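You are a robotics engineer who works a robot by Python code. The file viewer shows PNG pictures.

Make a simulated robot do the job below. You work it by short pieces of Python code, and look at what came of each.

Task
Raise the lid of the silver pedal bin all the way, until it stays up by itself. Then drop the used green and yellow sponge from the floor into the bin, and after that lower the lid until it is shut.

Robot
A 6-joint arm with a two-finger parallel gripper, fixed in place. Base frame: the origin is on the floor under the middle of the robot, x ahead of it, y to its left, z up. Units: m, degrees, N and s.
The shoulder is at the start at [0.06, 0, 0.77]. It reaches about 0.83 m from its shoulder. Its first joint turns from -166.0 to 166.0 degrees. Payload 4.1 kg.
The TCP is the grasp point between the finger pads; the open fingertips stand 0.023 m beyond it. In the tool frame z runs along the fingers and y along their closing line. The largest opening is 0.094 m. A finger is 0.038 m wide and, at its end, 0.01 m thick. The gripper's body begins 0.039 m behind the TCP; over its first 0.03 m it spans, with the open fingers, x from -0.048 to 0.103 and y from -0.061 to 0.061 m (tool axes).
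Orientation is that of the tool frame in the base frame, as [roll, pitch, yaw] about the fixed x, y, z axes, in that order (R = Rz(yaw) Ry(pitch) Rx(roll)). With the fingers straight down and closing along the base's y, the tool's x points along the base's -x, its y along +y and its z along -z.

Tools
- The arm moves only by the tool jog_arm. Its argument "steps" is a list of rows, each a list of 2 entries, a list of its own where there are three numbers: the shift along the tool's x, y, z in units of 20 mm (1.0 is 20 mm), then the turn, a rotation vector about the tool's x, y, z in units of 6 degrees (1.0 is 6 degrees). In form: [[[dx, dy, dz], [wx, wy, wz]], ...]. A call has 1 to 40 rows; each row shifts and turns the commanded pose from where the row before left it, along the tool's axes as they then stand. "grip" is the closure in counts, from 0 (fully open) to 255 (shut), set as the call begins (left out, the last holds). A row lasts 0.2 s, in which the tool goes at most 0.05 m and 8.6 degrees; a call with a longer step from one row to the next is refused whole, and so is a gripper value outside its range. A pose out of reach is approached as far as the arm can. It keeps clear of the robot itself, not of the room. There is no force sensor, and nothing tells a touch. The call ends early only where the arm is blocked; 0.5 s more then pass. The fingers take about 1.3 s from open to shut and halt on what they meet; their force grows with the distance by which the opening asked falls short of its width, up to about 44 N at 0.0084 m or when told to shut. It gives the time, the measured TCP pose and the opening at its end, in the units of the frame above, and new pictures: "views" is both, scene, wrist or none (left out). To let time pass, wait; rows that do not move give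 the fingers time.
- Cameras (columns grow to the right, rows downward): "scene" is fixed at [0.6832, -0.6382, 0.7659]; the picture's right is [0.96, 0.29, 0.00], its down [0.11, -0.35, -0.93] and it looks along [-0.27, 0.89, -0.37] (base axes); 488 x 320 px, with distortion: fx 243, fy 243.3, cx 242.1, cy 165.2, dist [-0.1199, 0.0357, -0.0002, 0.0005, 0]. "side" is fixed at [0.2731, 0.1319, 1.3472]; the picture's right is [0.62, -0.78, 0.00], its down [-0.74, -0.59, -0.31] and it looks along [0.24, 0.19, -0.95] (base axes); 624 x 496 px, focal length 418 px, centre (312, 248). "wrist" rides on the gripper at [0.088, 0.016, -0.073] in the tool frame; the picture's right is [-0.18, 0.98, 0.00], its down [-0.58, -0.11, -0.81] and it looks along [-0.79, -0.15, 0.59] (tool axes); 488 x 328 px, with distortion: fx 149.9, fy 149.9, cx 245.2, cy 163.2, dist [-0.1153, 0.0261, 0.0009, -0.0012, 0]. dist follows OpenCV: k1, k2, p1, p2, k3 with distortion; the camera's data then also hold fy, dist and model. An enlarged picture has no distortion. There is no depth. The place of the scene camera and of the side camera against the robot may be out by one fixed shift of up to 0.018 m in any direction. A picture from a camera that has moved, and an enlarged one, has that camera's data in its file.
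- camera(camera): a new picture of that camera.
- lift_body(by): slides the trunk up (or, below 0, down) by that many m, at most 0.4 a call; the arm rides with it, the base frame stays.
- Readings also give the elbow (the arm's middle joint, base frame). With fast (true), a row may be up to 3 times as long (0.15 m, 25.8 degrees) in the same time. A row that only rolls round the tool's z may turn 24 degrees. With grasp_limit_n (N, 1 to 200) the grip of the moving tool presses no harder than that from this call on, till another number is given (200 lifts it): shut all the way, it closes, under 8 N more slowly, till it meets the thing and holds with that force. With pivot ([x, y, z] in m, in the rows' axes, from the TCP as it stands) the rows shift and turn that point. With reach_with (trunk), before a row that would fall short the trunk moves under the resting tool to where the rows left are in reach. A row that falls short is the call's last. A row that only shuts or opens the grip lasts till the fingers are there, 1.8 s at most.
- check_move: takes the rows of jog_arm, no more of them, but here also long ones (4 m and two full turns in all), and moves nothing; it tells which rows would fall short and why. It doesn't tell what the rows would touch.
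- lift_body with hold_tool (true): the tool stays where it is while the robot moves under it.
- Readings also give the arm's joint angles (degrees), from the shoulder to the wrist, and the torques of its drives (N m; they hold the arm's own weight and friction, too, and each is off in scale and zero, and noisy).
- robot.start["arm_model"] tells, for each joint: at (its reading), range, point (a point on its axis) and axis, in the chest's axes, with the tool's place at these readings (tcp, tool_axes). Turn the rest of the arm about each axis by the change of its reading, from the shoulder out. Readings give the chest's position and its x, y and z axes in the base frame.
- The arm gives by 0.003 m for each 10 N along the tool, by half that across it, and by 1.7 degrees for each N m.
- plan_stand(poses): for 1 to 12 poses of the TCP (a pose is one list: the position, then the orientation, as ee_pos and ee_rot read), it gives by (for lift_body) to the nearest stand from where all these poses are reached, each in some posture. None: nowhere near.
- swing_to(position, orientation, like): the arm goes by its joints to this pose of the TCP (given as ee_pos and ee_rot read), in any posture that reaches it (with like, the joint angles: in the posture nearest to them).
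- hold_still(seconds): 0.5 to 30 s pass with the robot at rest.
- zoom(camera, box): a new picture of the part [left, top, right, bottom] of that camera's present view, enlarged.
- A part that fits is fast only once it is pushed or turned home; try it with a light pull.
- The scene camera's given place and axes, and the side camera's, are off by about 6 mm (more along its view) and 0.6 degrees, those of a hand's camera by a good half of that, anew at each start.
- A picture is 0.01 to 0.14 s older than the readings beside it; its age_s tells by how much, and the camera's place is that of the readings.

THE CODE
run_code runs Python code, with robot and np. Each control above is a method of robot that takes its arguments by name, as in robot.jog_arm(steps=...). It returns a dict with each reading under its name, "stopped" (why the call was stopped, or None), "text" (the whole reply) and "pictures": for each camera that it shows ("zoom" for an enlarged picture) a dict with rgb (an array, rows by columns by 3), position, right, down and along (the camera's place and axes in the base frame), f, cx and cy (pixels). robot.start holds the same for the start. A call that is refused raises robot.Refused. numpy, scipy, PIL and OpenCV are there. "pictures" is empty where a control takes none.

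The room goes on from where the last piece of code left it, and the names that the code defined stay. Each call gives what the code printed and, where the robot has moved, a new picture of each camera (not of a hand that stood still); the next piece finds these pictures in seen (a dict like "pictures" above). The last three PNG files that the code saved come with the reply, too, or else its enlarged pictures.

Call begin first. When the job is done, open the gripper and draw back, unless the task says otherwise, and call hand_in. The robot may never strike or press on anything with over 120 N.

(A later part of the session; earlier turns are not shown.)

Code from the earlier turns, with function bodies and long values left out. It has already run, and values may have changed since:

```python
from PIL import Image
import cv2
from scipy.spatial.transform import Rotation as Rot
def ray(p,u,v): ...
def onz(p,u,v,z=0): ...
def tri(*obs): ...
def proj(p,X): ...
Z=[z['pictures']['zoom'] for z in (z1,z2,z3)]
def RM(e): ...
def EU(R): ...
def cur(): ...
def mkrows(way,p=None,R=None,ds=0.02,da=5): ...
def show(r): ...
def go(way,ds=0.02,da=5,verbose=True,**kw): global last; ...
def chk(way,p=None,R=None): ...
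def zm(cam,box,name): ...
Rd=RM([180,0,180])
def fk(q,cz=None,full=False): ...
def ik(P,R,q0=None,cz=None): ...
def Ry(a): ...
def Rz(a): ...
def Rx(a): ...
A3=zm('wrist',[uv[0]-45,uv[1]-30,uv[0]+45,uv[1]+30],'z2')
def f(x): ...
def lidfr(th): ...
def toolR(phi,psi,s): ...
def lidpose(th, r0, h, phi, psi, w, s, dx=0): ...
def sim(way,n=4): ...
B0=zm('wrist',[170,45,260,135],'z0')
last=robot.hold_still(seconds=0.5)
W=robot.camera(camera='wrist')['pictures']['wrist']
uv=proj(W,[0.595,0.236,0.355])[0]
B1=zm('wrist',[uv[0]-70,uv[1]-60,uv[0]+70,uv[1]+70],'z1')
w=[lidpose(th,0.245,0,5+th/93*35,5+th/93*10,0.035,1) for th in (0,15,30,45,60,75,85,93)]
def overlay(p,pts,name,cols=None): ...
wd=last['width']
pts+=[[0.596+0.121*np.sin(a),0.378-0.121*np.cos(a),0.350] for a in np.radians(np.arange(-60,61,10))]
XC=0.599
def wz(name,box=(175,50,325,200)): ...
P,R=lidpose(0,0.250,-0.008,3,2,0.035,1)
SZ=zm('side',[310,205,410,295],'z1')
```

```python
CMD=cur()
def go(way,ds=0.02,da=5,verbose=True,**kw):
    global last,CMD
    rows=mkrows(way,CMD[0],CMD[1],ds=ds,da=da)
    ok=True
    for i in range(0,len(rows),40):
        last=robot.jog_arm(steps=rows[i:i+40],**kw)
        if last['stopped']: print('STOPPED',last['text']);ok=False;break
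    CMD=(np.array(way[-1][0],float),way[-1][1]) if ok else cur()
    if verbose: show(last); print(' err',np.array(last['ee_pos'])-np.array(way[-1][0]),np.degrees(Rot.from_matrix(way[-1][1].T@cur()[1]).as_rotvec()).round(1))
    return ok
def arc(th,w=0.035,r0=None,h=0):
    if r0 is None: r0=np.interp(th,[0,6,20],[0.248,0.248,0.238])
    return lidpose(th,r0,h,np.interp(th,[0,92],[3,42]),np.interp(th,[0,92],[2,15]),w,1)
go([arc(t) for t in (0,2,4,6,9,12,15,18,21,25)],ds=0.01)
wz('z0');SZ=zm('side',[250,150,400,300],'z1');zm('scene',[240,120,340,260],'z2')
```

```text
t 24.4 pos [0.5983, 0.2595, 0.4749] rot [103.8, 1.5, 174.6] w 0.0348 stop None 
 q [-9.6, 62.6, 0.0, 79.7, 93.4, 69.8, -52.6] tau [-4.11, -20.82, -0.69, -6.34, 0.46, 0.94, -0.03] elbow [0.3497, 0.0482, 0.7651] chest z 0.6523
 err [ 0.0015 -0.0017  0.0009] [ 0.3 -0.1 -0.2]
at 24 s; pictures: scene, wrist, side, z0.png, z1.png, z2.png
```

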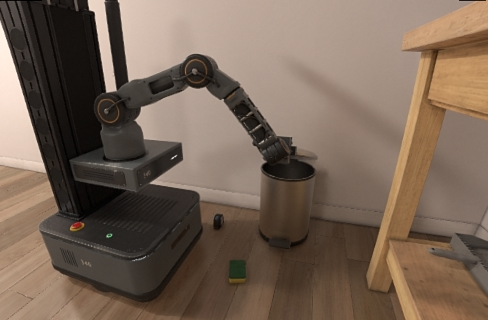

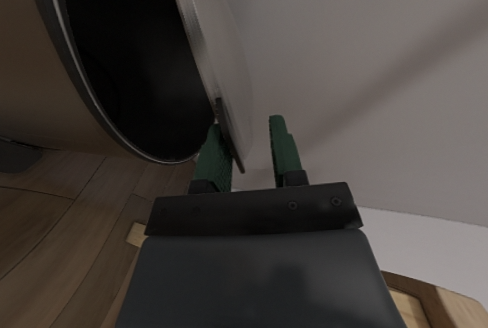

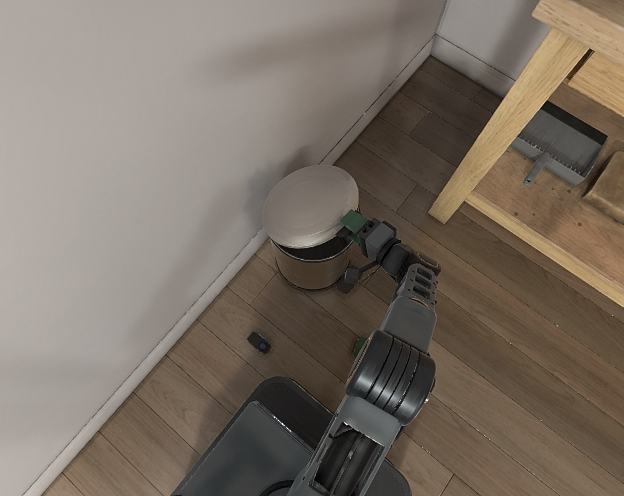

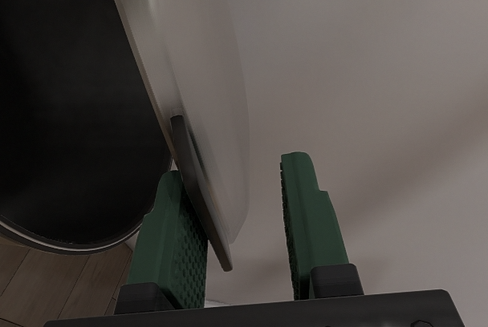

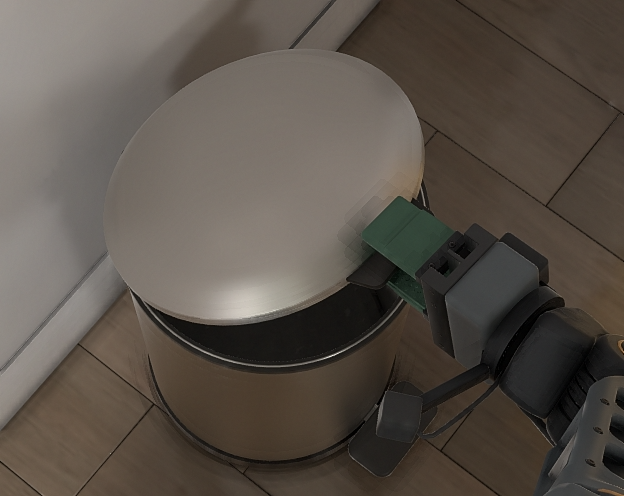

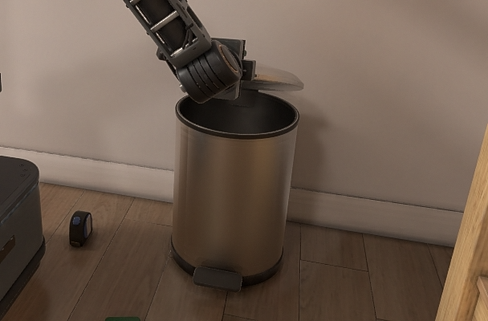

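```python
a=zm('scene',[240,140,340,260],'z0')
go([arc(25,r0=0.247)],ds=0.005)
wz('z0');b=zm('scene',[240,140,340,260],'z1');c=zm('side',[250,160,390,310],'z2')
def blend(p,q):
    g=lambda x:cv2.cvtColor(x['rgb'],cv2.COLOR_RGB2GRAY)
    return np.clip(np.stack([g(p),g(q),g(q)],2).astype(float)*1.8,0,255).astype(np.uint8)
Image.fromarray(np.hstack([blend(Z[0],a),blend(Z[0],b)])).save('z1.png');Image.fromarray(blend(Z[1],c)).save('z2.png')
```

```text
t 25.1 pos [0.5974, 0.2534, 0.4776] rot [103.8, 1.3, 174.9] w 0.0348 stop None 
 q [-8.9, 62.2, 0.0, 80.3, 92.9, 70.4, -52.6] tau [0.36, -21.7, -0.67, -7.69, 0.66, 0.89, 0.03] elbow [0.3474, 0.0467, 0.7643] chest z 0.6522
 err [ 0.0006  0.0004 -0.0002] [ 0.3  0.3 -0.1]
at 25 s; pictures: scene, wrist, side, z0.png, z1.png, z2.png
```

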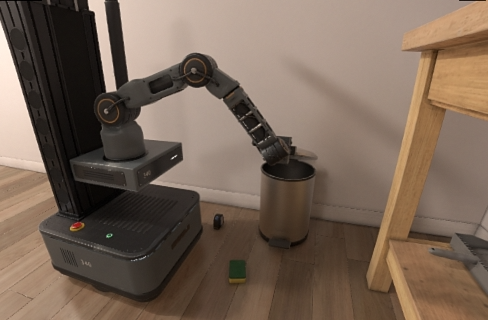

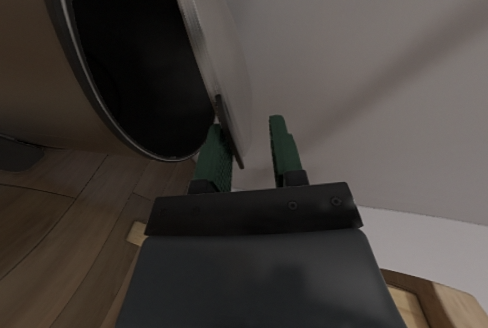

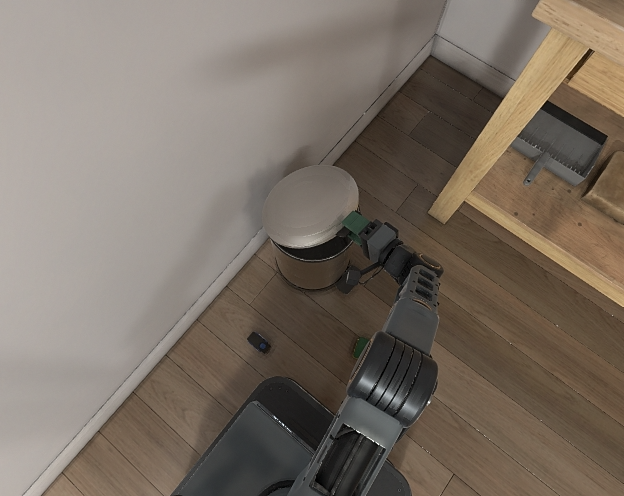

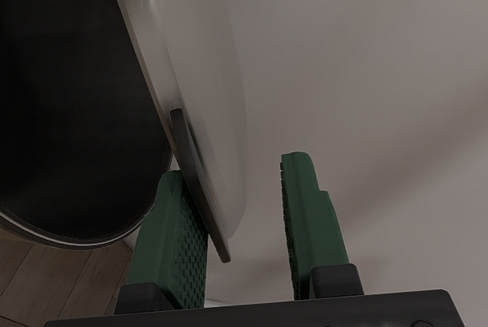

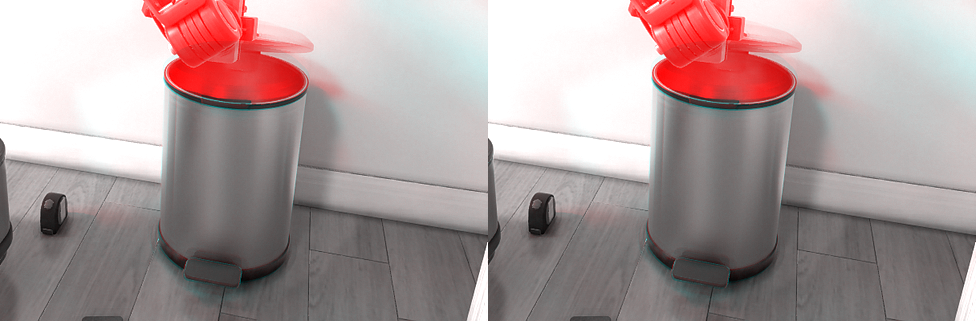

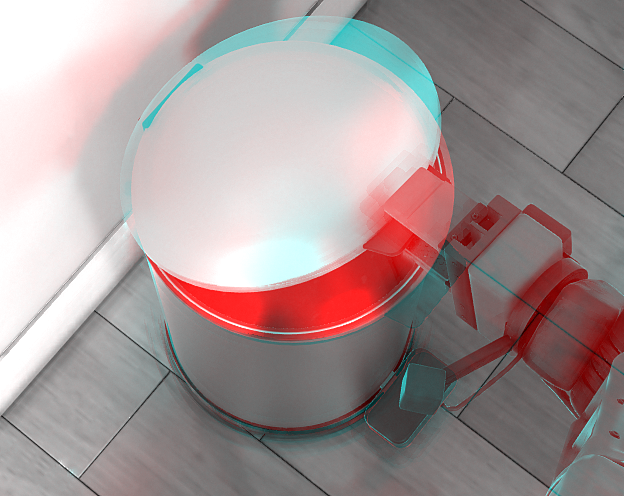

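```python
HY=0.4995
def arc(th,w=0.035,r0=0.253,h=0):
    return lidpose(th,r0,h,np.interp(th,[0,92],[3,40]),np.interp(th,[0,25,92],[2,5.5,10]),w,1)
go([arc(t) for t in (26,29,32,35,38)],ds=0.01)
wz('z0')
if abs(last['joint torques'][0])<2:
    go([arc(t) for t in (41,44,47,50)],ds=0.01)
wz('z1');c=zm('side',[230,130,390,290],'z2')
```

```text
t 27.2 pos [0.5961, 0.2843, 0.5298] rot [108.3, 1.7, 174.0] w 0.0348 stop None 
 q [-12.7, 53.8, 0.0, 83.2, 90.9, 63.8, -45.8] tau [0.01, -22.11, -0.82, -7.55, 0.75, 0.71, -0.01] elbow [0.3275, 0.06, 0.806] chest z 0.6523
 err [-0.0003  0.0004 -0.0007] [0.1 0.1 0.3]
t 29.1 pos [0.5962, 0.3223, 0.568] rot [113.1, 2.6, 173.3] w 0.0348 stop None 
 q [-17.4, 48.8, 0.0, 81.9, 87.0, 56.5, -37.3] tau [0.11, -21.65, -0.81, -8.52, 0.71, 0.44, 0.01] elbow [0.3082, 0.0772, 0.8264] chest z 0.6523
 err [ 0.0001 -0.0005 -0.0019] [ 0.2 -0.   0.2]
at 29 s; pictures: scene, wrist, side, z0.png, z1.png, z2.png
```

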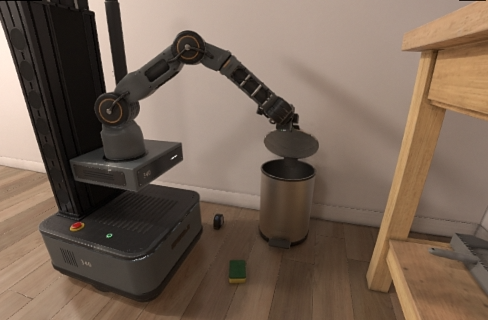

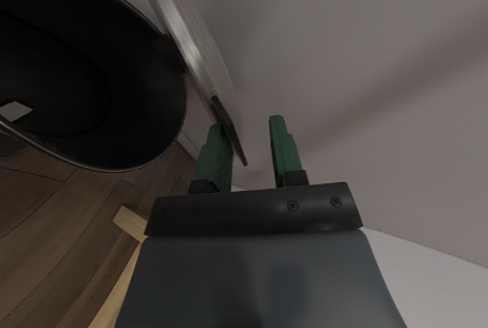

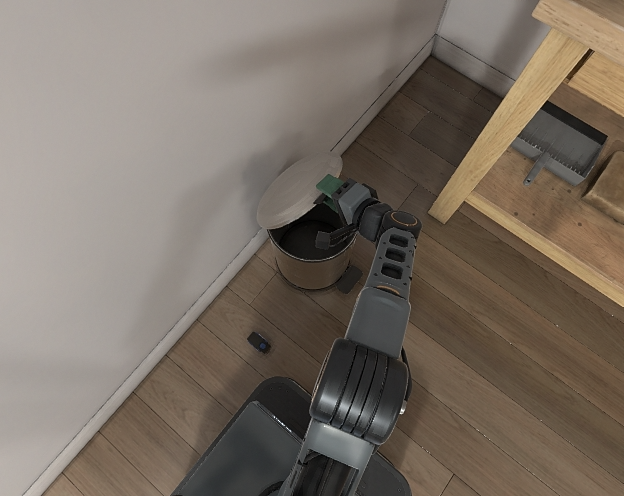

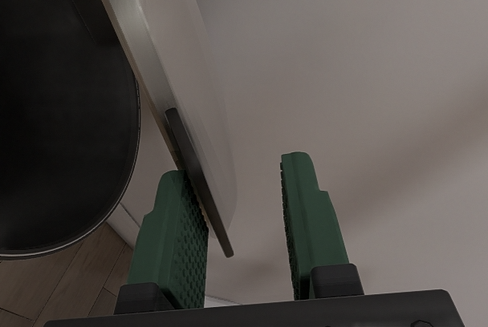

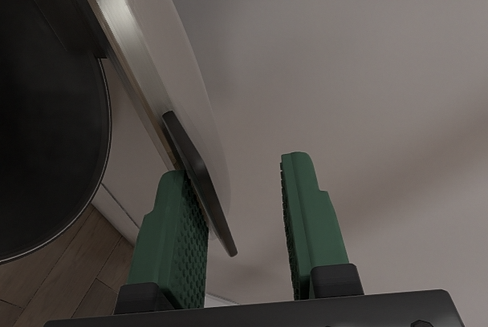

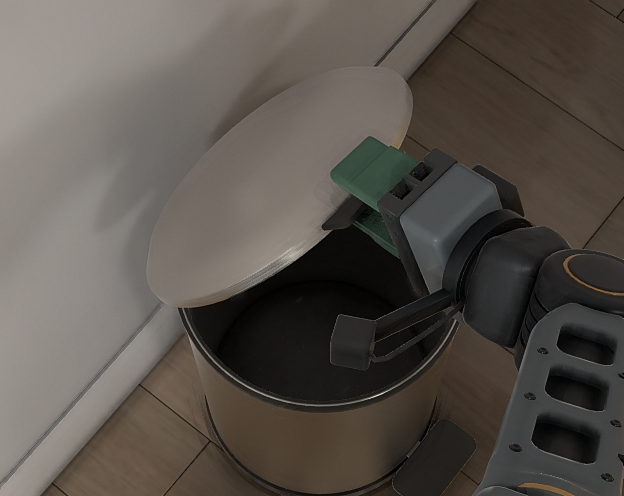

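```python
def line_yz(obs):
    A=[];b=[]
    for p,u,v in obs:
        o,d=ray(p,u,v);n=np.array([-d[2],d[1]]);n/=np.linalg.norm(n);A.append(n);b.append(n@o[1:])
    x=np.linalg.lstsq(np.array(A),np.array(b),rcond=None)[0];return x,np.array(A)@x-b
print('baseboard top',line_yz([(Z[0],0,123),(Z[0],160,146),(Z[0],300,166),(Z[0],487,192),(Z[1],0,361),(Z[1],120,226),(Z[1],320,4)]))
print('baseboard floor',onz(Z[1],2,416),onz(Z[1],95,312),onz(Z[1],350,24),onz(Z[0],400,220),onz(Z[0],60,167))
go([arc(t) for t in (53,56,59,62,65,68)],ds=0.01)
wz('z1');c=zm('side',[230,130,390,290],'z2');zm('scene',[235,100,345,255],'z0')
```

```text
baseboard top (array([0.5483, 0.0979]), array([ 0.0014,  0.0008,  0.    , -0.0022, -0.0005, -0.0006,  0.0012]))
baseboard floor [0.3343 0.5419 0.    ] [0.4739 0.5406 0.    ] [0.8964 0.5388 0.    ] [0.9253 0.5609 0.    ] [0.1848 0.5533 0.    ]
t 31.9 pos [0.5948, 0.3952, 0.6118] rot [120.2, 4.3, 173.1] w 0.0348 stop None 
 q [-25.5, 47.5, 0.0, 72.2, 75.0, 47.3, -19.1] tau [0.11, -21.61, -0.72, -9.16, 0.74, 0.08, -0.03] elbow [0.2905, 0.1111, 0.8382] chest z 0.6523
 err [-0.0008  0.0013 -0.0004] [ 0.1  0.3 -0.2]
at 32 s; pictures: scene, wrist, side, z1.png, z2.png, z0.png
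```

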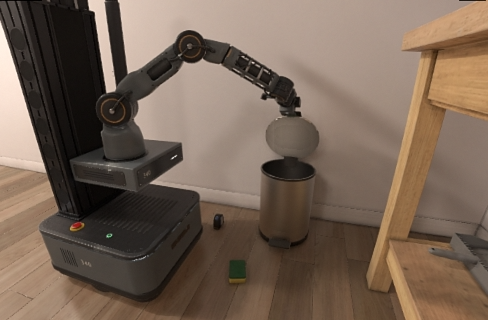

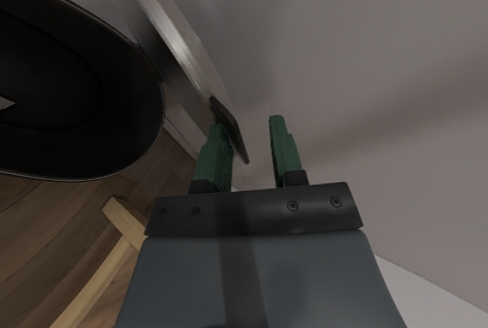

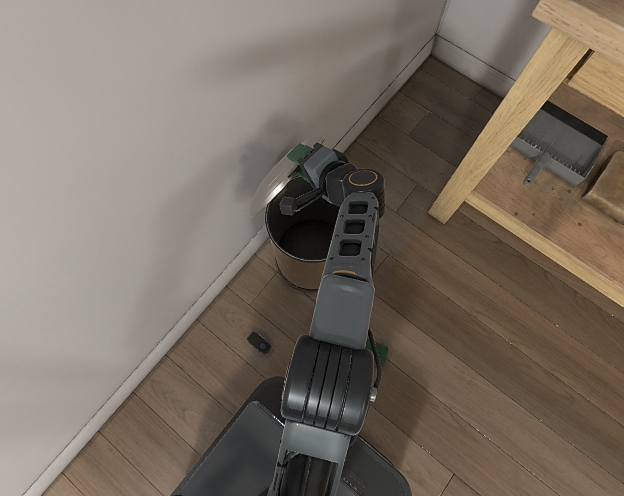

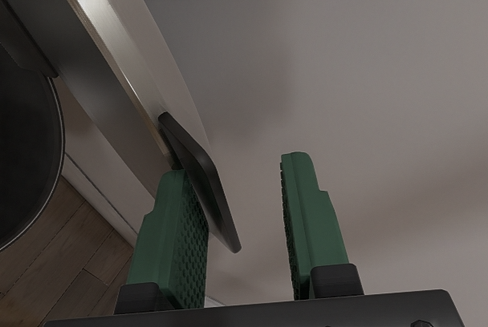

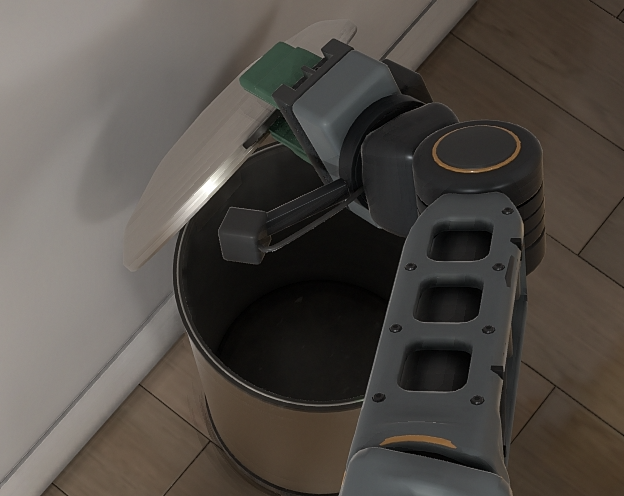

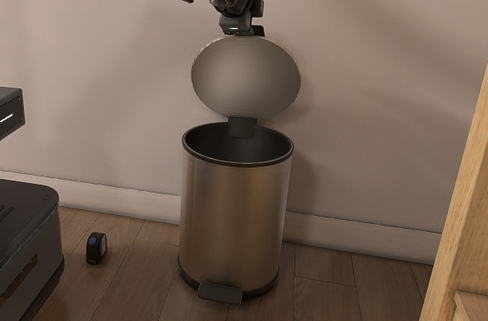

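```python
for i,ts in enumerate([(71,74,77),(79,81,83)]):
    go([arc(t) for t in ts],ds=0.006)
    wz('z%d'%i)
    if abs(last['joint torques'][0])>1.8: break
c=zm('side',[220,110,380,270],'z2')
```

```text
t 34.0 pos [0.5926, 0.4338, 0.6222] rot [123.8, 4.8, 172.7] w 0.0348 stop None 
 q [-29.7, 49.4, 0.0, 65.0, 66.0, 44.1, -7.3] tau [0.25, -22.7, -0.64, -9.35, 0.65, -0.18, -0.02] elbow [0.2846, 0.1284, 0.8278] chest z 0.6523
 err [-0.0028  0.0003 -0.0025] [0.1 0.3 0.1]
t 35.7 pos [0.5929, 0.4601, 0.6271] rot [126.3, 5.6, 172.6] w 0.0346 stop None 
 q [-32.4, 52.3, 0.0, 57.7, 57.9, 43.3, 2.3] tau [-0.15, -23.17, -0.66, -9.23, 0.69, -0.36, -0.07] elbow [0.2893, 0.1432, 0.8143] chest z 0.6523
 err [-0.0023 -0.0007 -0.0026] [ 0.3  0.1 -0.1]
at 36 s; pictures: scene, wrist, side, z0.png, z1.png, z2.png
```

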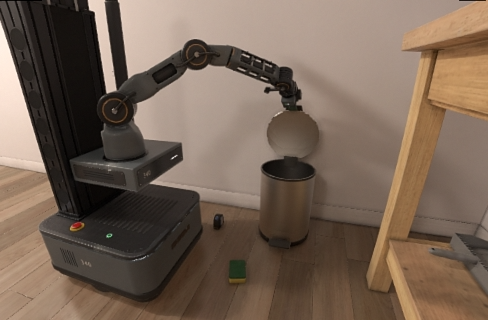

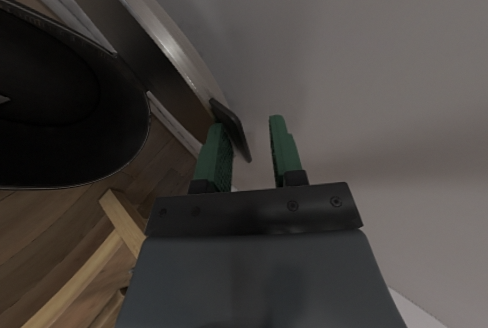

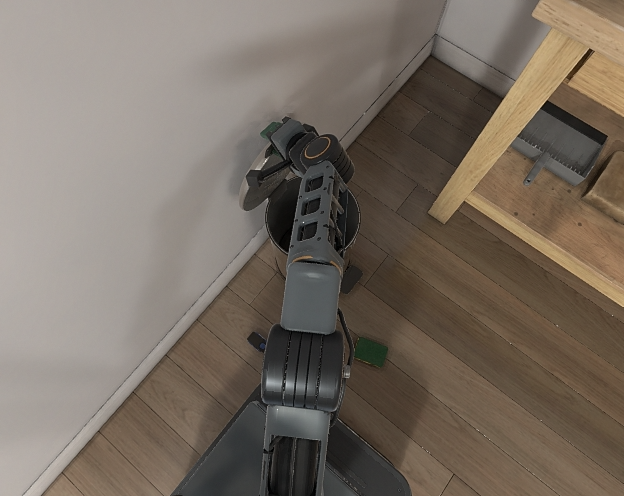

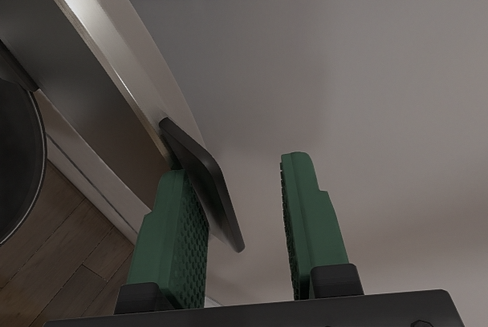

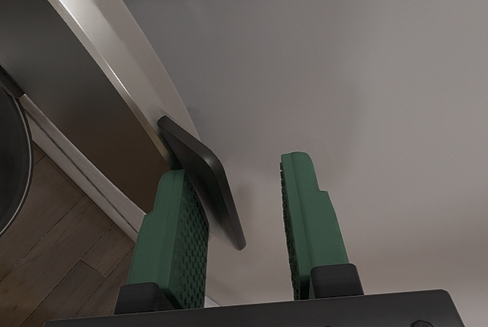

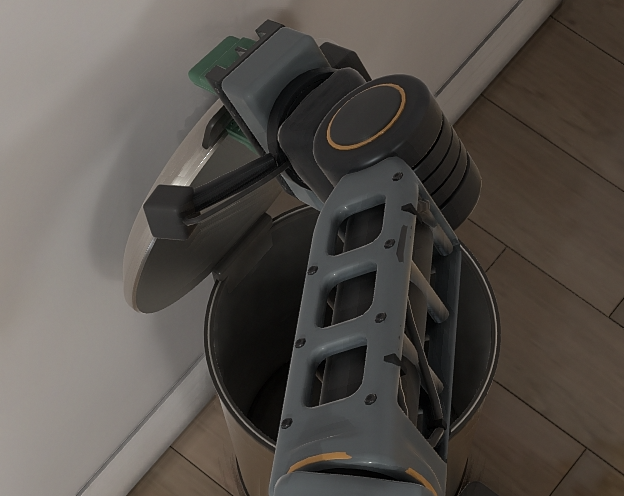

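```python
ims=[]
for t in (85,87,89,91):
    go([arc(t)],ds=0.005)
    ims.append(zm('wrist',(175,70,325,180),'tmp')['rgb'])
    if abs(last['joint torques'][0])>1.2: break
while len(ims)<4: ims.append(ims[-1]*0)
Image.fromarray(np.vstack([np.hstack(ims[:2]),np.hstack(ims[2:])])).save('z0.png')
c=zm('side',[220,110,380,270],'z1');zm('scene',[235,90,345,255],'z2')
```

```text
t 36.5 pos [0.5928, 0.4713, 0.6272] rot [126.9, 5.7, 172.5] w 0.0346 stop None 
 q [-33.3, 53.7, 0.0, 54.8, 55.8, 43.3, 5.0] tau [0.13, -23.19, -0.74, -9.51, 0.67, -0.41, -0.04] elbow [0.2871, 0.1499, 0.8074] chest z 0.6523
 err [-0.0024  0.0013 -0.0035] [ 0.1  0.1 -0. ]
t 37.3 pos [0.5943, 0.4801, 0.6284] rot [127.6, 6.1, 172.7] w 0.0346 stop None 
 q [-34.1, 55.4, 0.0, 51.5, 53.0, 43.7, 8.2] tau [0.02, -24.2, -0.79, -9.48, 0.6, -0.45, -0.03] elbow [0.2898, 0.1578, 0.7981] chest z 0.6523
 err [-0.0008  0.0009 -0.003 ] [-0.   0.2 -0.3]
t 38.0 pos [0.5927, 0.4901, 0.6298] rot [128.6, 5.9, 172.4] w 0.0346 stop None 
 q [-35.2, 56.6, 0.0, 48.6, 49.8, 43.8, 12.4] tau [0.81, -24.03, -0.76, -9.79, 0.53, -0.35, -0.01] elbow [0.2897, 0.161, 0.7933] chest z 0.6523
 err [-0.0024  0.0017 -0.002 ] [0.2 0.2 0.1]
t 38.9 pos [0.5922, 0.4976, 0.6296] rot [129.6, 6.4, 172.4] w 0.0346 stop None 
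 q [-35.9, 58.4, 0.0, 44.9, 46.6, 44.6, 15.8] tau [0.44, -23.85, -0.57, -9.86, 0.57, -0.41, 0.0] elbow [0.2922, 0.164, 0.7805] chest z 0.6523
 err [-0.0028 -0.     -0.0023] [ 0.4  0.  -0.1]
at 39 s; pictures: scene, wrist, side, z0.png, z1.png, z2.png
```

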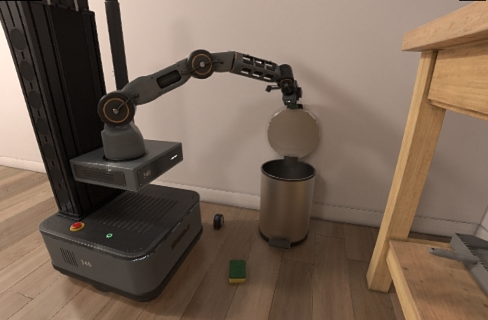

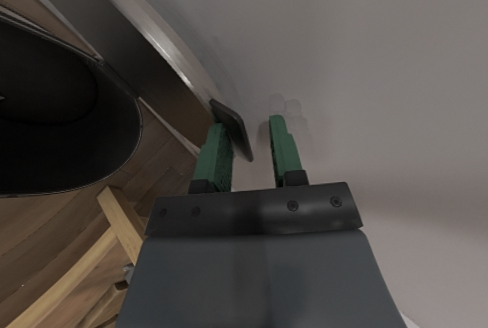

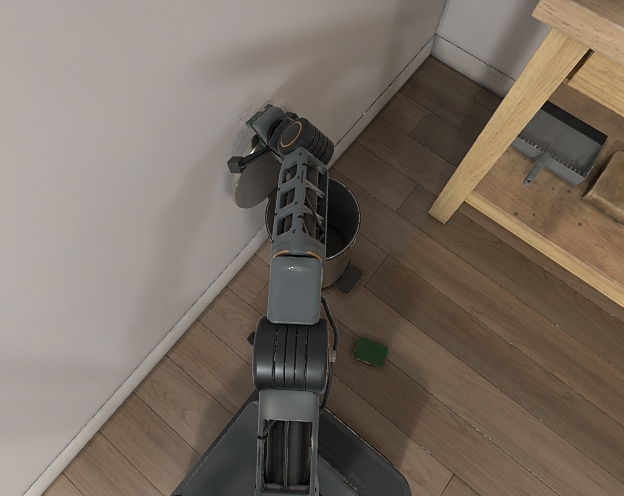

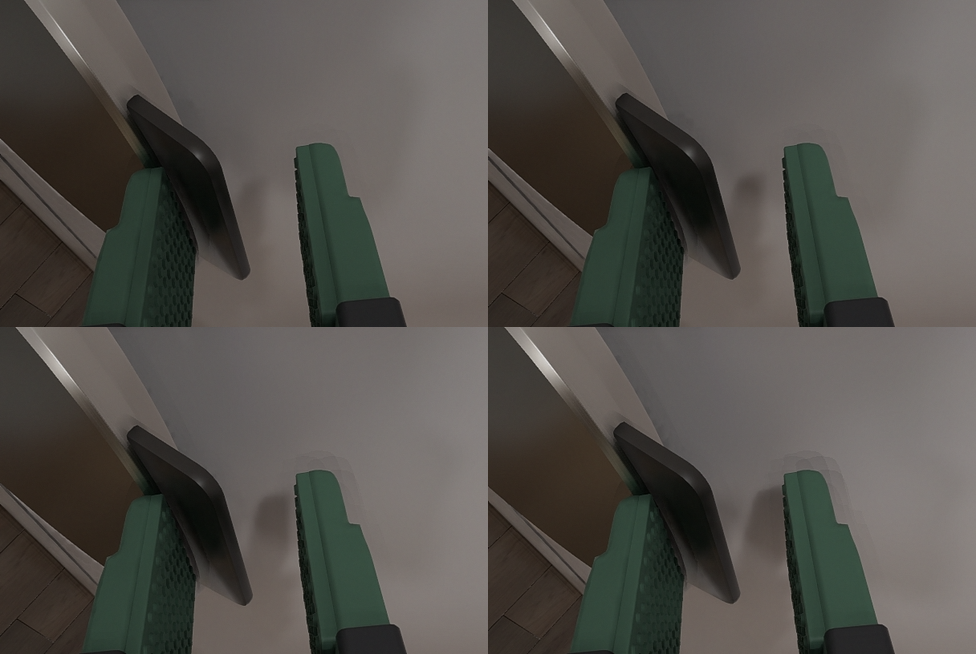

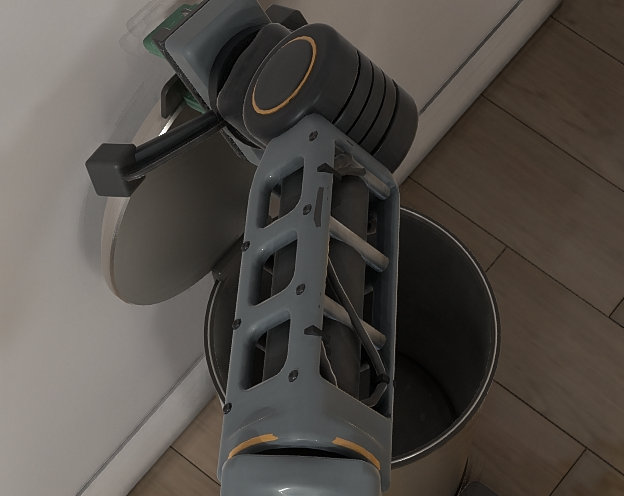

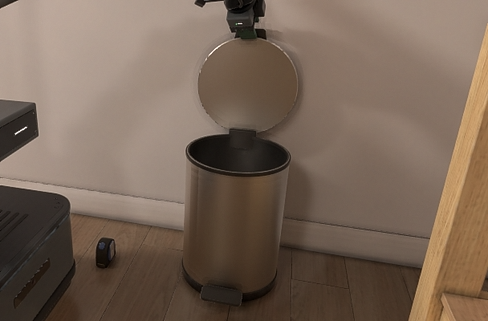

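```python
C0=zm('side',[225,115,305,215],'z0');C1=zm('scene',[255,95,330,175],'z1')
Wa=zm('wrist',(175,70,325,180),'tmp')
go([arc(88.5)],ds=0.005)
last=robot.hold_still(seconds=1)
Wb=zm('wrist',(175,70,325,180),'tmp')
Image.fromarray(np.hstack([Wa['rgb'],Wb['rgb']])).save('z2.png')
```

```text
t 39.7 pos [0.594, 0.4868, 0.6307] rot [128.5, 5.9, 172.3] w 0.0346 stop None 
 q [-34.9, 56.1, 0.0, 49.4, 50.3, 43.8, 11.7] tau [0.25, -23.67, -0.66, -9.47, 0.64, -0.44, -0.07] elbow [0.2889, 0.1603, 0.7961] chest z 0.6523
 err [-0.0011  0.0007 -0.001 ] [0.3 0.1 0.2]
at 41 s; pictures: scene, wrist, side, z1.png, tmp.png, z2.png
```

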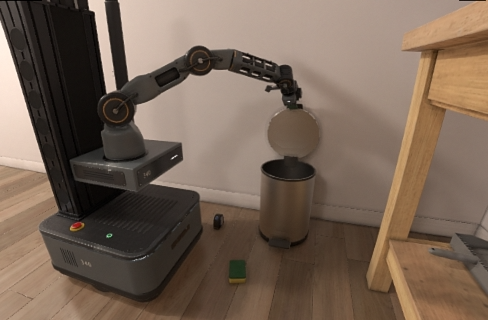

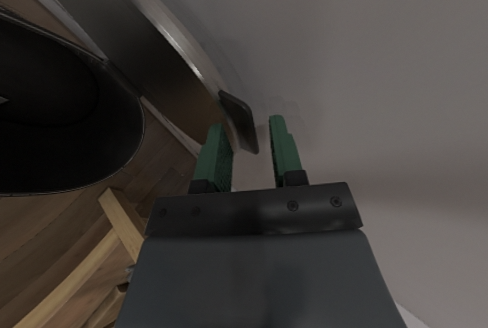

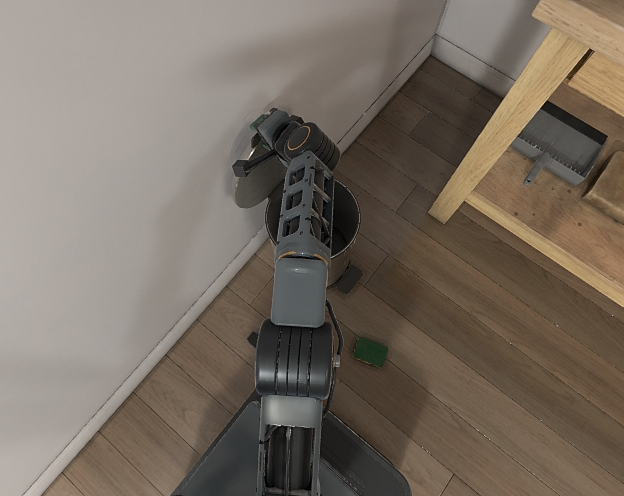

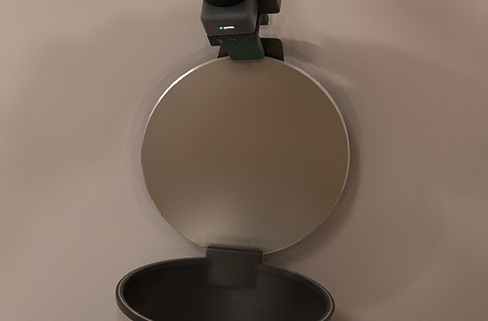

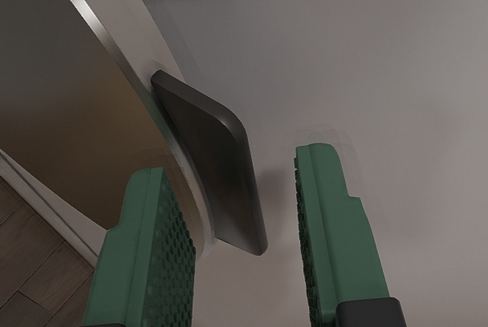

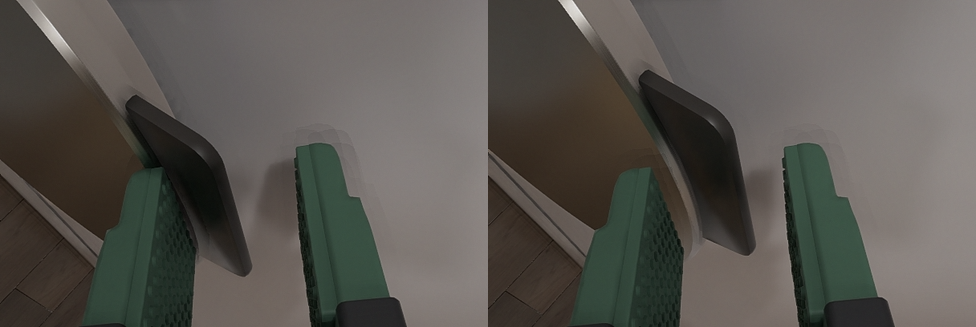

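```python
P,R=CMD
go([(P-0.045*R[:,2],R)],ds=0.01)
L0=zm('side',[225,105,375,305],'tmp')
def push(y,z=0.58):
    R=toolR(20,8,1); return np.array([XC,y,z])-0.023*R[:,2],R
go([push(0.46)],ds=0.01,grip=255)
last=robot.hold_still(seconds=0.6)
go([push(0.485)],ds=0.008)
wz('z0');L1=zm('side',[225,105,375,305],'z1');L2=zm('scene',[235,95,345,255],'z2')
```

```text
t 42.2 pos [0.5862, 0.451, 0.6572] rot [128.5, 5.9, 172.2] w 0.0346 stop None 
 q [-32.4, 47.7, 0.0, 59.6, 52.6, 44.4, 7.6] tau [-0.02, -22.15, -0.67, -9.77, 0.54, -0.28, 0.01] elbow [0.2771, 0.1354, 0.8349] chest z 0.6522
 err [-0.0013 -0.0004 -0.0022] [ 0.3 -0.   0.2]
t 44.1 pos [0.5935, 0.4392, 0.5893] rot [110.1, 2.9, 172.6] w 0.0 stop None 
 q [-28.2, 55.0, 0.0, 67.7, 91.1, 49.0, -29.5] tau [0.47, -22.62, -0.67, -9.09, 0.62, 0.31, 0.01] elbow [0.308, 0.1304, 0.7996] chest z 0.6523
 err [-0.0023  0.0006  0.0015] [ 0.3  0.1 -0.2]
t 46.0 pos [0.5954, 0.4626, 0.5868] rot [110.2, 2.8, 172.8] w 0.0 stop None 
 q [-30.3, 57.7, 0.0, 62.8, 90.0, 47.1, -26.3] tau [-0.41, -22.92, -0.63, -9.47, 0.78, 0.19, -0.05] elbow [0.3053, 0.1443, 0.7862] chest z 0.6523
 err [-0.0004 -0.001  -0.001 ] [ 0.4  0.3 -0.2]
at 46 s; pictures: scene, wrist, side, z0.png, z1.png, z2.png
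```

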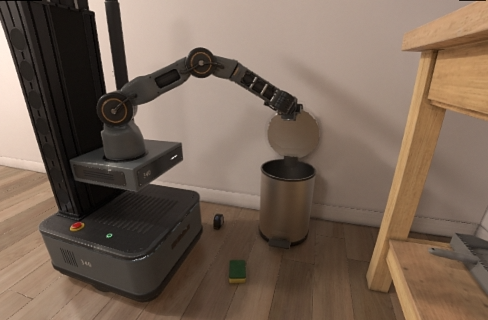

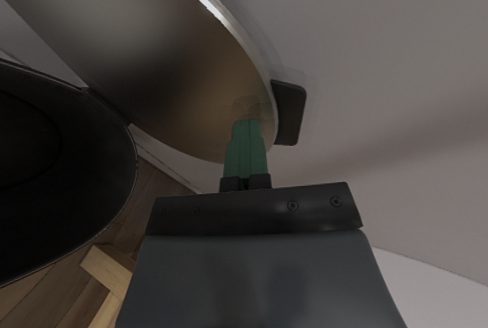

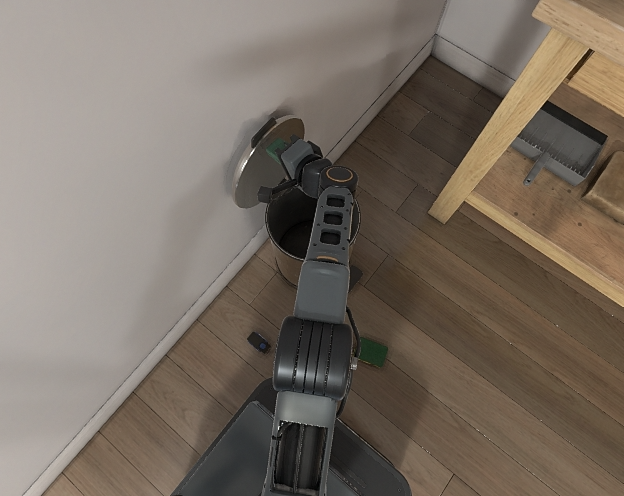

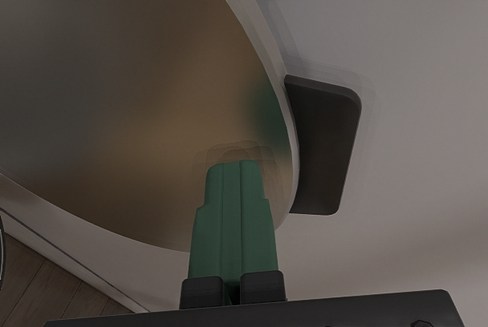

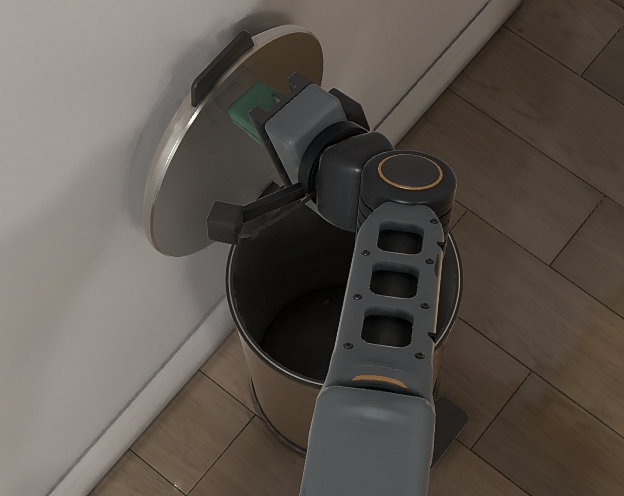

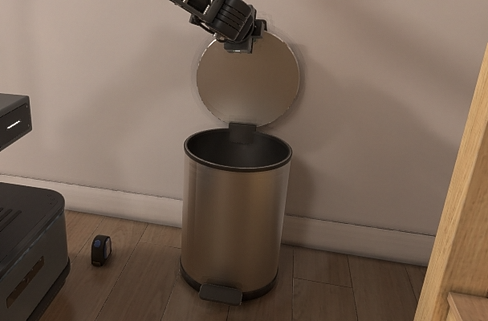

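```python
def gray(p): return cv2.cvtColor(p['rgb'],cv2.COLOR_RGB2GRAY).astype(np.float32)
def edge(p,row,c0,c1,sign):
    g=cv2.GaussianBlur(gray(p),(0,0),1.0)[row-2:row+3,c0:c1].mean(0);d=np.gradient(g)*sign;i=int(np.argmax(d[1:-1]))+1
    return round(float(c0+i+0.5*(d[i-1]-d[i+1])/(d[i-1]-2*d[i]+d[i+1])),2)
def tq(n=4):
    global last
    T=[]
    for i in range(n):
        last=robot.hold_still(seconds=0.5);T.append(last['joint torques'])
    return np.mean(T,0).round(2)
def meas(p): return edge(p,85,165,200,-1),edge(p,285,212,238,-1)
print('L0',meas(L0),'L1',meas(L1),tq())
for y in (0.492,0.496,0.499,0.502,0.505,0.508):
    go([push(y)],ds=0.004,verbose=False)
    T=tq(2);p=zm('side',[225,105,375,305],'z1')
    m=meas(p)
    print(y,last['ee_pos'],T,m)
    if T[0]<-1.1 or m[1]<meas(L1)[1]-1: break
wz('z0')
```

```text
L0 (191.14, 225.08) L1 (191.13, 225.09) [  0.36 -23.52  -0.73  -9.06   0.7    0.27  -0.04]
0.492 [0.5938, 0.4691, 0.5852] [  0.32 -23.44  -0.76  -9.12   0.7    0.26  -0.04] (191.14, 225.09)
0.496 [0.594, 0.4739, 0.5853] [  0.31 -23.72  -0.8   -9.2    0.7    0.24  -0.02] (191.13, 225.09)
0.499 [0.5962, 0.4772, 0.5859] [  0.42 -23.88  -0.7   -9.18   0.7    0.24  -0.05] (189.87, 225.08)
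0.502 [0.5952, 0.4801, 0.5845] [  0.36 -23.86  -0.66  -9.25   0.7    0.22  -0.04] (186.32, 225.09)
0.505 [0.596, 0.4831, 0.5864] [  0.36 -23.86  -0.72  -9.19   0.71   0.23  -0.02] (183.98, 225.09)
0.508 [0.5935, 0.4836, 0.5852] [ -1.17 -24.22  -0.71  -9.41   0.8    0.34  -0.02] (182.35, 225.09)
at 57 s; pictures: scene, wrist, side, z1.png, z0.png
```

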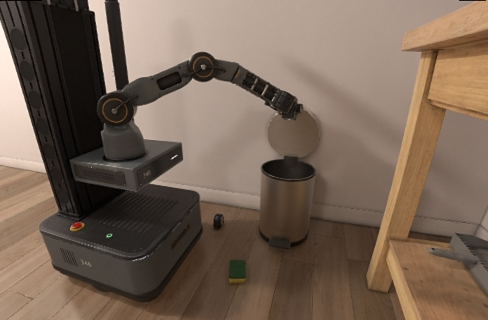

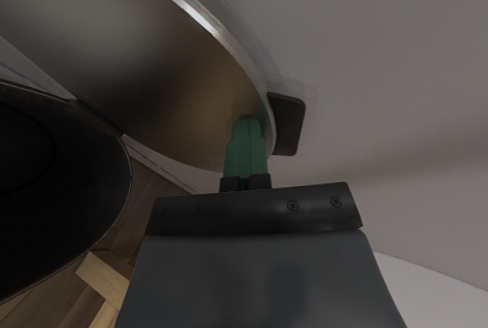

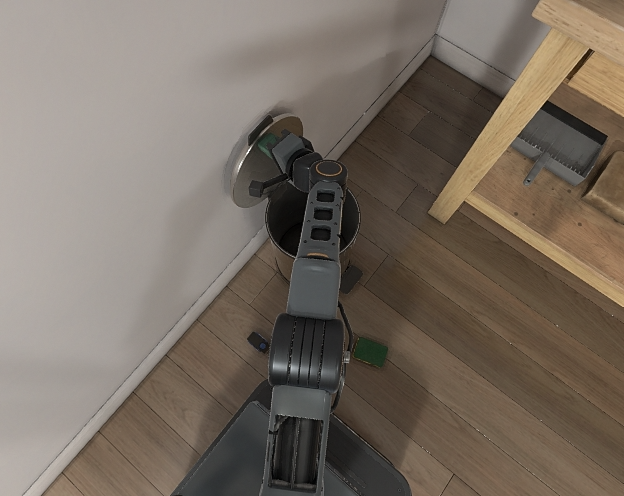

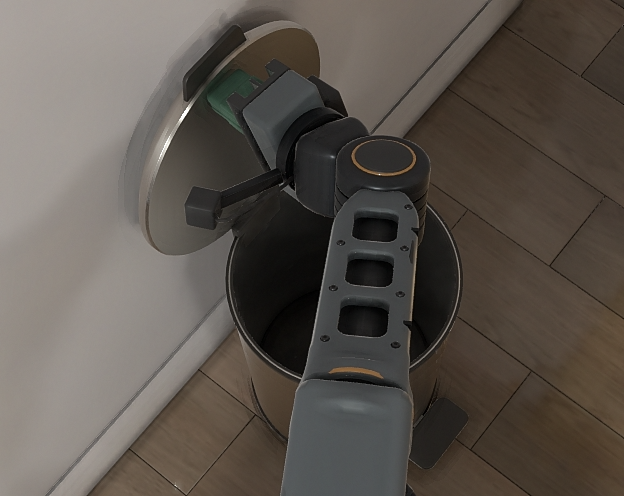

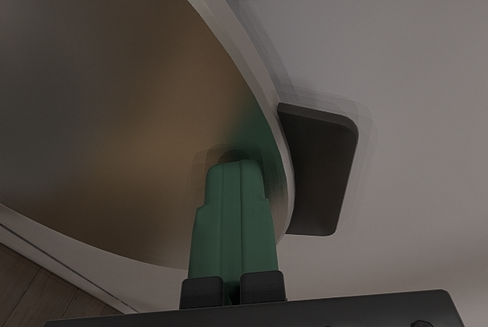

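```python
go([push(0.49)],ds=0.005,verbose=False)
p=zm('side',[225,105,375,305],'tmp');print(meas(p))
w=[push(0.40,0.60),([0.50,0.30,0.60],Rd),([0.41,0.43,0.60],Ry(-25)@Rd)]
sim(w)
r=chk(w)
go(w[:2],ds=0.02)
OP=zm('side',[225,105,375,305],'z0');print(meas(OP))
OS=zm('scene',[235,95,345,255],'z1')
```

```text
(182.38, 225.09)
[-29.  56.   0.  66.  90.  48. -28.] 0.0
[-27.  53.   0.  70.  91.  50. -30.] 0.0
[-25.  51.   0.  73.  91.  52. -31.] 0.0
[-23.  49.   0.  77.  90.  54. -33.] 0.0
[-24.  42.   0.  80.  67.  47. -16.] 0.0
[-27.  38.   0.  81.  40.  48.   5.] 0.0
[-30.  36.   0.  80.  17.  55.  23.] 0.0
[-34.  36.   0.  79.  -0.  65.  34.] 0.0
[-40.  33.   0.  83.  -5.  59.  42.] 0.0
[-46.  32.   0.  86. -11.  54.  52.] 0.0
[-52.  32.   0.  87. -19.  51.  62.] 0.0
[-57.  33.   0.  87. -28.  50.  74.] 0.0
every row is in reach
t 63.2 pos [0.5018, 0.2998, 0.5985] rot [-179.6, 0.2, -179.9] w 0.0 stop None 
 q [-34.3, 35.7, 0.0, 78.8, -0.4, 65.6, 34.3] tau [0.23, -19.58, -0.63, -8.46, -0.06, -0.2, -0.04] elbow [0.2341, 0.1191, 0.884] chest z 0.6523
 err [ 0.0018 -0.0002 -0.0015] [ 0.4 -0.2 -0.1]
(182.37, 225.09)
at 63 s; pictures: scene, wrist, side, tmp.png, z0.png, z1.png
```

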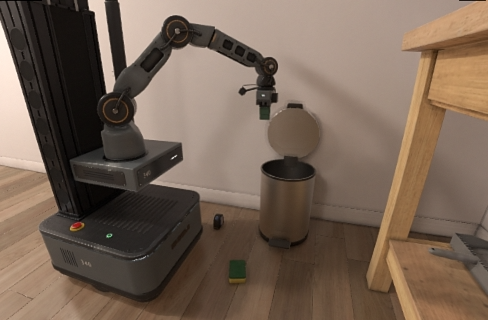

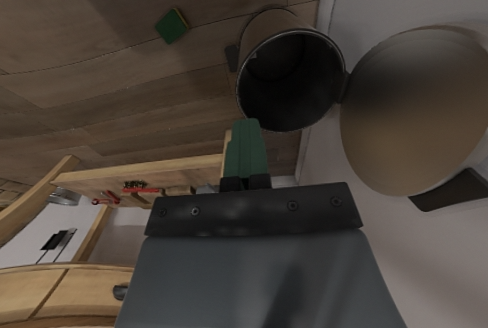

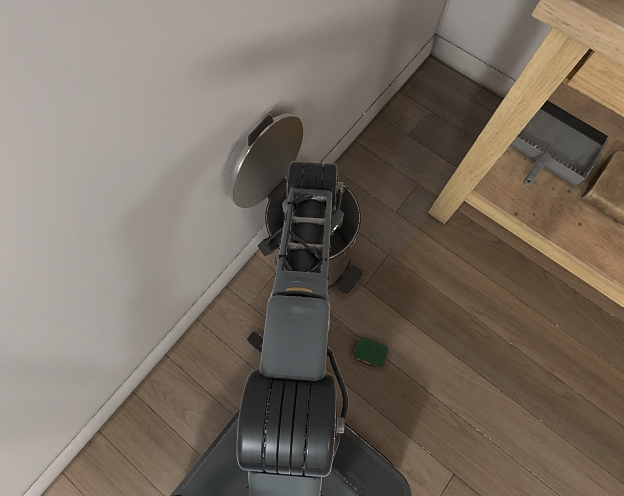

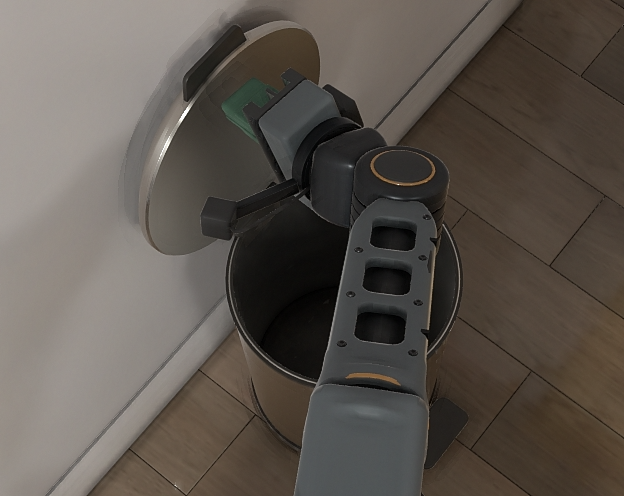

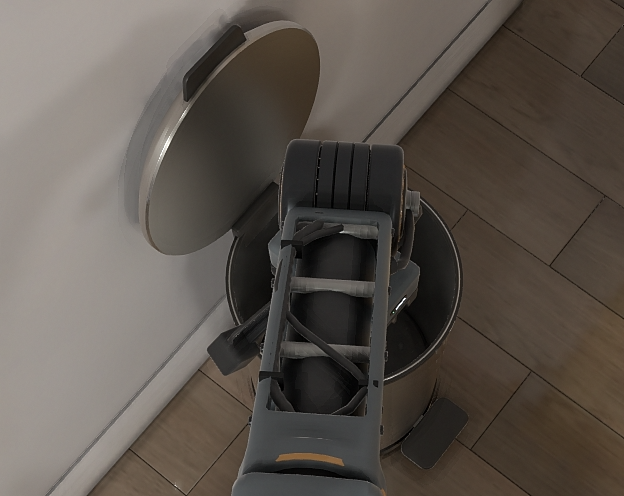

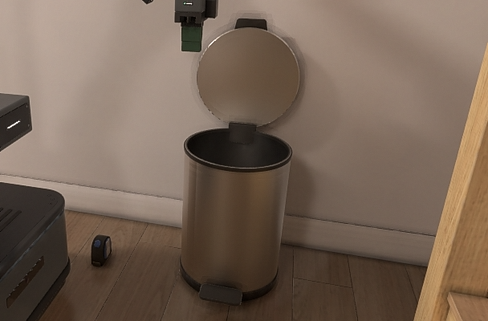

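```python
WO=robot.camera(camera='wrist')['pictures']['wrist']
print('tab top L',tri((OP,184,76),(OS,238,19),(WO,424,211)))
print('tab top R',tri((OP,236,27),(OS,265,20)))
print('hinge block L',tri((OP,234,227),(OS,229,123)),'R',tri((OP,275,183),(OS,256,124)))
o,d=ray(B1,322,60);print('dome silhouette',[o+d*(y-o[1])/d[1] for y in (0.34,0.375)])
SP=zm('side',[335,320,405,380],'z0');SC=zm('scene',[210,250,270,292],'tmp');SW=zm('wrist',[145,0,205,50],'z1')
cs=[tri((SP,225,137),(SC,168,74)),tri((SP,466,226),(SC,286,214)),tri((SP,168,303),(SC,168,74)),tri((SP,410,396),(SC,163,214)),tri((SP,225,137),(SC,281,74))]
for c in cs[1:]:print(c)
```

```text
tab top L (array([0.5656, 0.4949, 0.6296]), [0.0247, 0.0104, 0.0265])
tab top R (array([0.62  , 0.5211, 0.6204]), [0.0028, 0.0028])
hinge block L (array([0.556 , 0.5022, 0.365 ]), [0.0036, 0.0036]) R (array([0.6215, 0.5003, 0.3693]), [0.002, 0.002])
dome silhouette [array([0.6089, 0.34  , 0.392 ]), array([0.6257, 0.375 , 0.3935])]
(array([0.4998, 0.0122, 0.0349]), [0.0005, 0.0005])
(array([0.4088, 0.0824, 0.0393]), [0.0002, 0.0002])
(array([ 0.4381, -0.0067,  0.0349]), [0.0002, 0.0002])
(array([0.4702, 0.1018, 0.0386]), [0.0002, 0.0002])
at 63 s; pictures: z0.png, tmp.png, z1.png
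```

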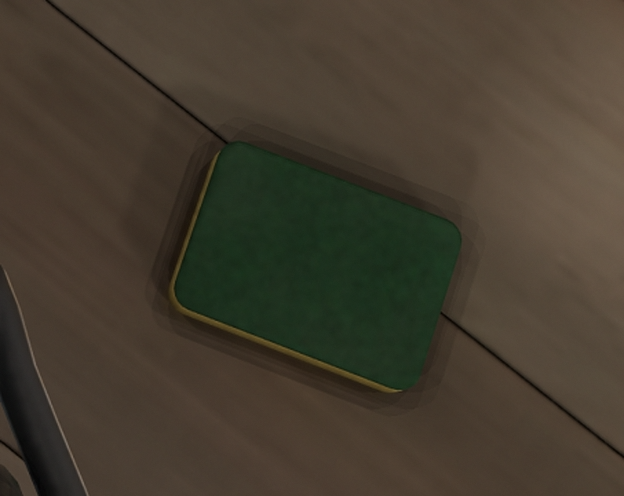

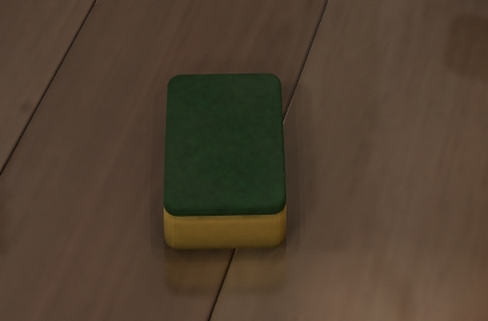

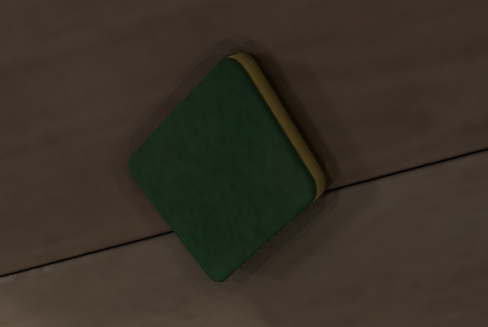

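```python
w=[([0.599,0.315,0.46],Rd),([0.599,0.315,0.352],Rd)]
chk(w);go(w,ds=0.015)
wz('z0',(150,30,380,200))
p=zm('side',[225,105,375,305],'z1');print(meas(p));zm('scene',[235,95,345,255],'z2')
```

```text
every row is in reach
t 67.6 pos [0.598, 0.3145, 0.349] rot [-179.6, 0.2, -179.9] w 0.0 stop None 
 q [-30.5, 80.9, 0.0, 39.5, -0.4, 59.8, 30.4] tau [0.11, -24.89, -0.73, -8.11, 0.01, -0.23, -0.03] elbow [0.3309, 0.1606, 0.6624] chest z 0.6523
 err [-0.001  -0.0005 -0.003 ] [ 0.4 -0.2 -0.1]
(182.39, 225.1)
at 68 s; pictures: scene, wrist, side, z0.png, z1.png, z2.png
```

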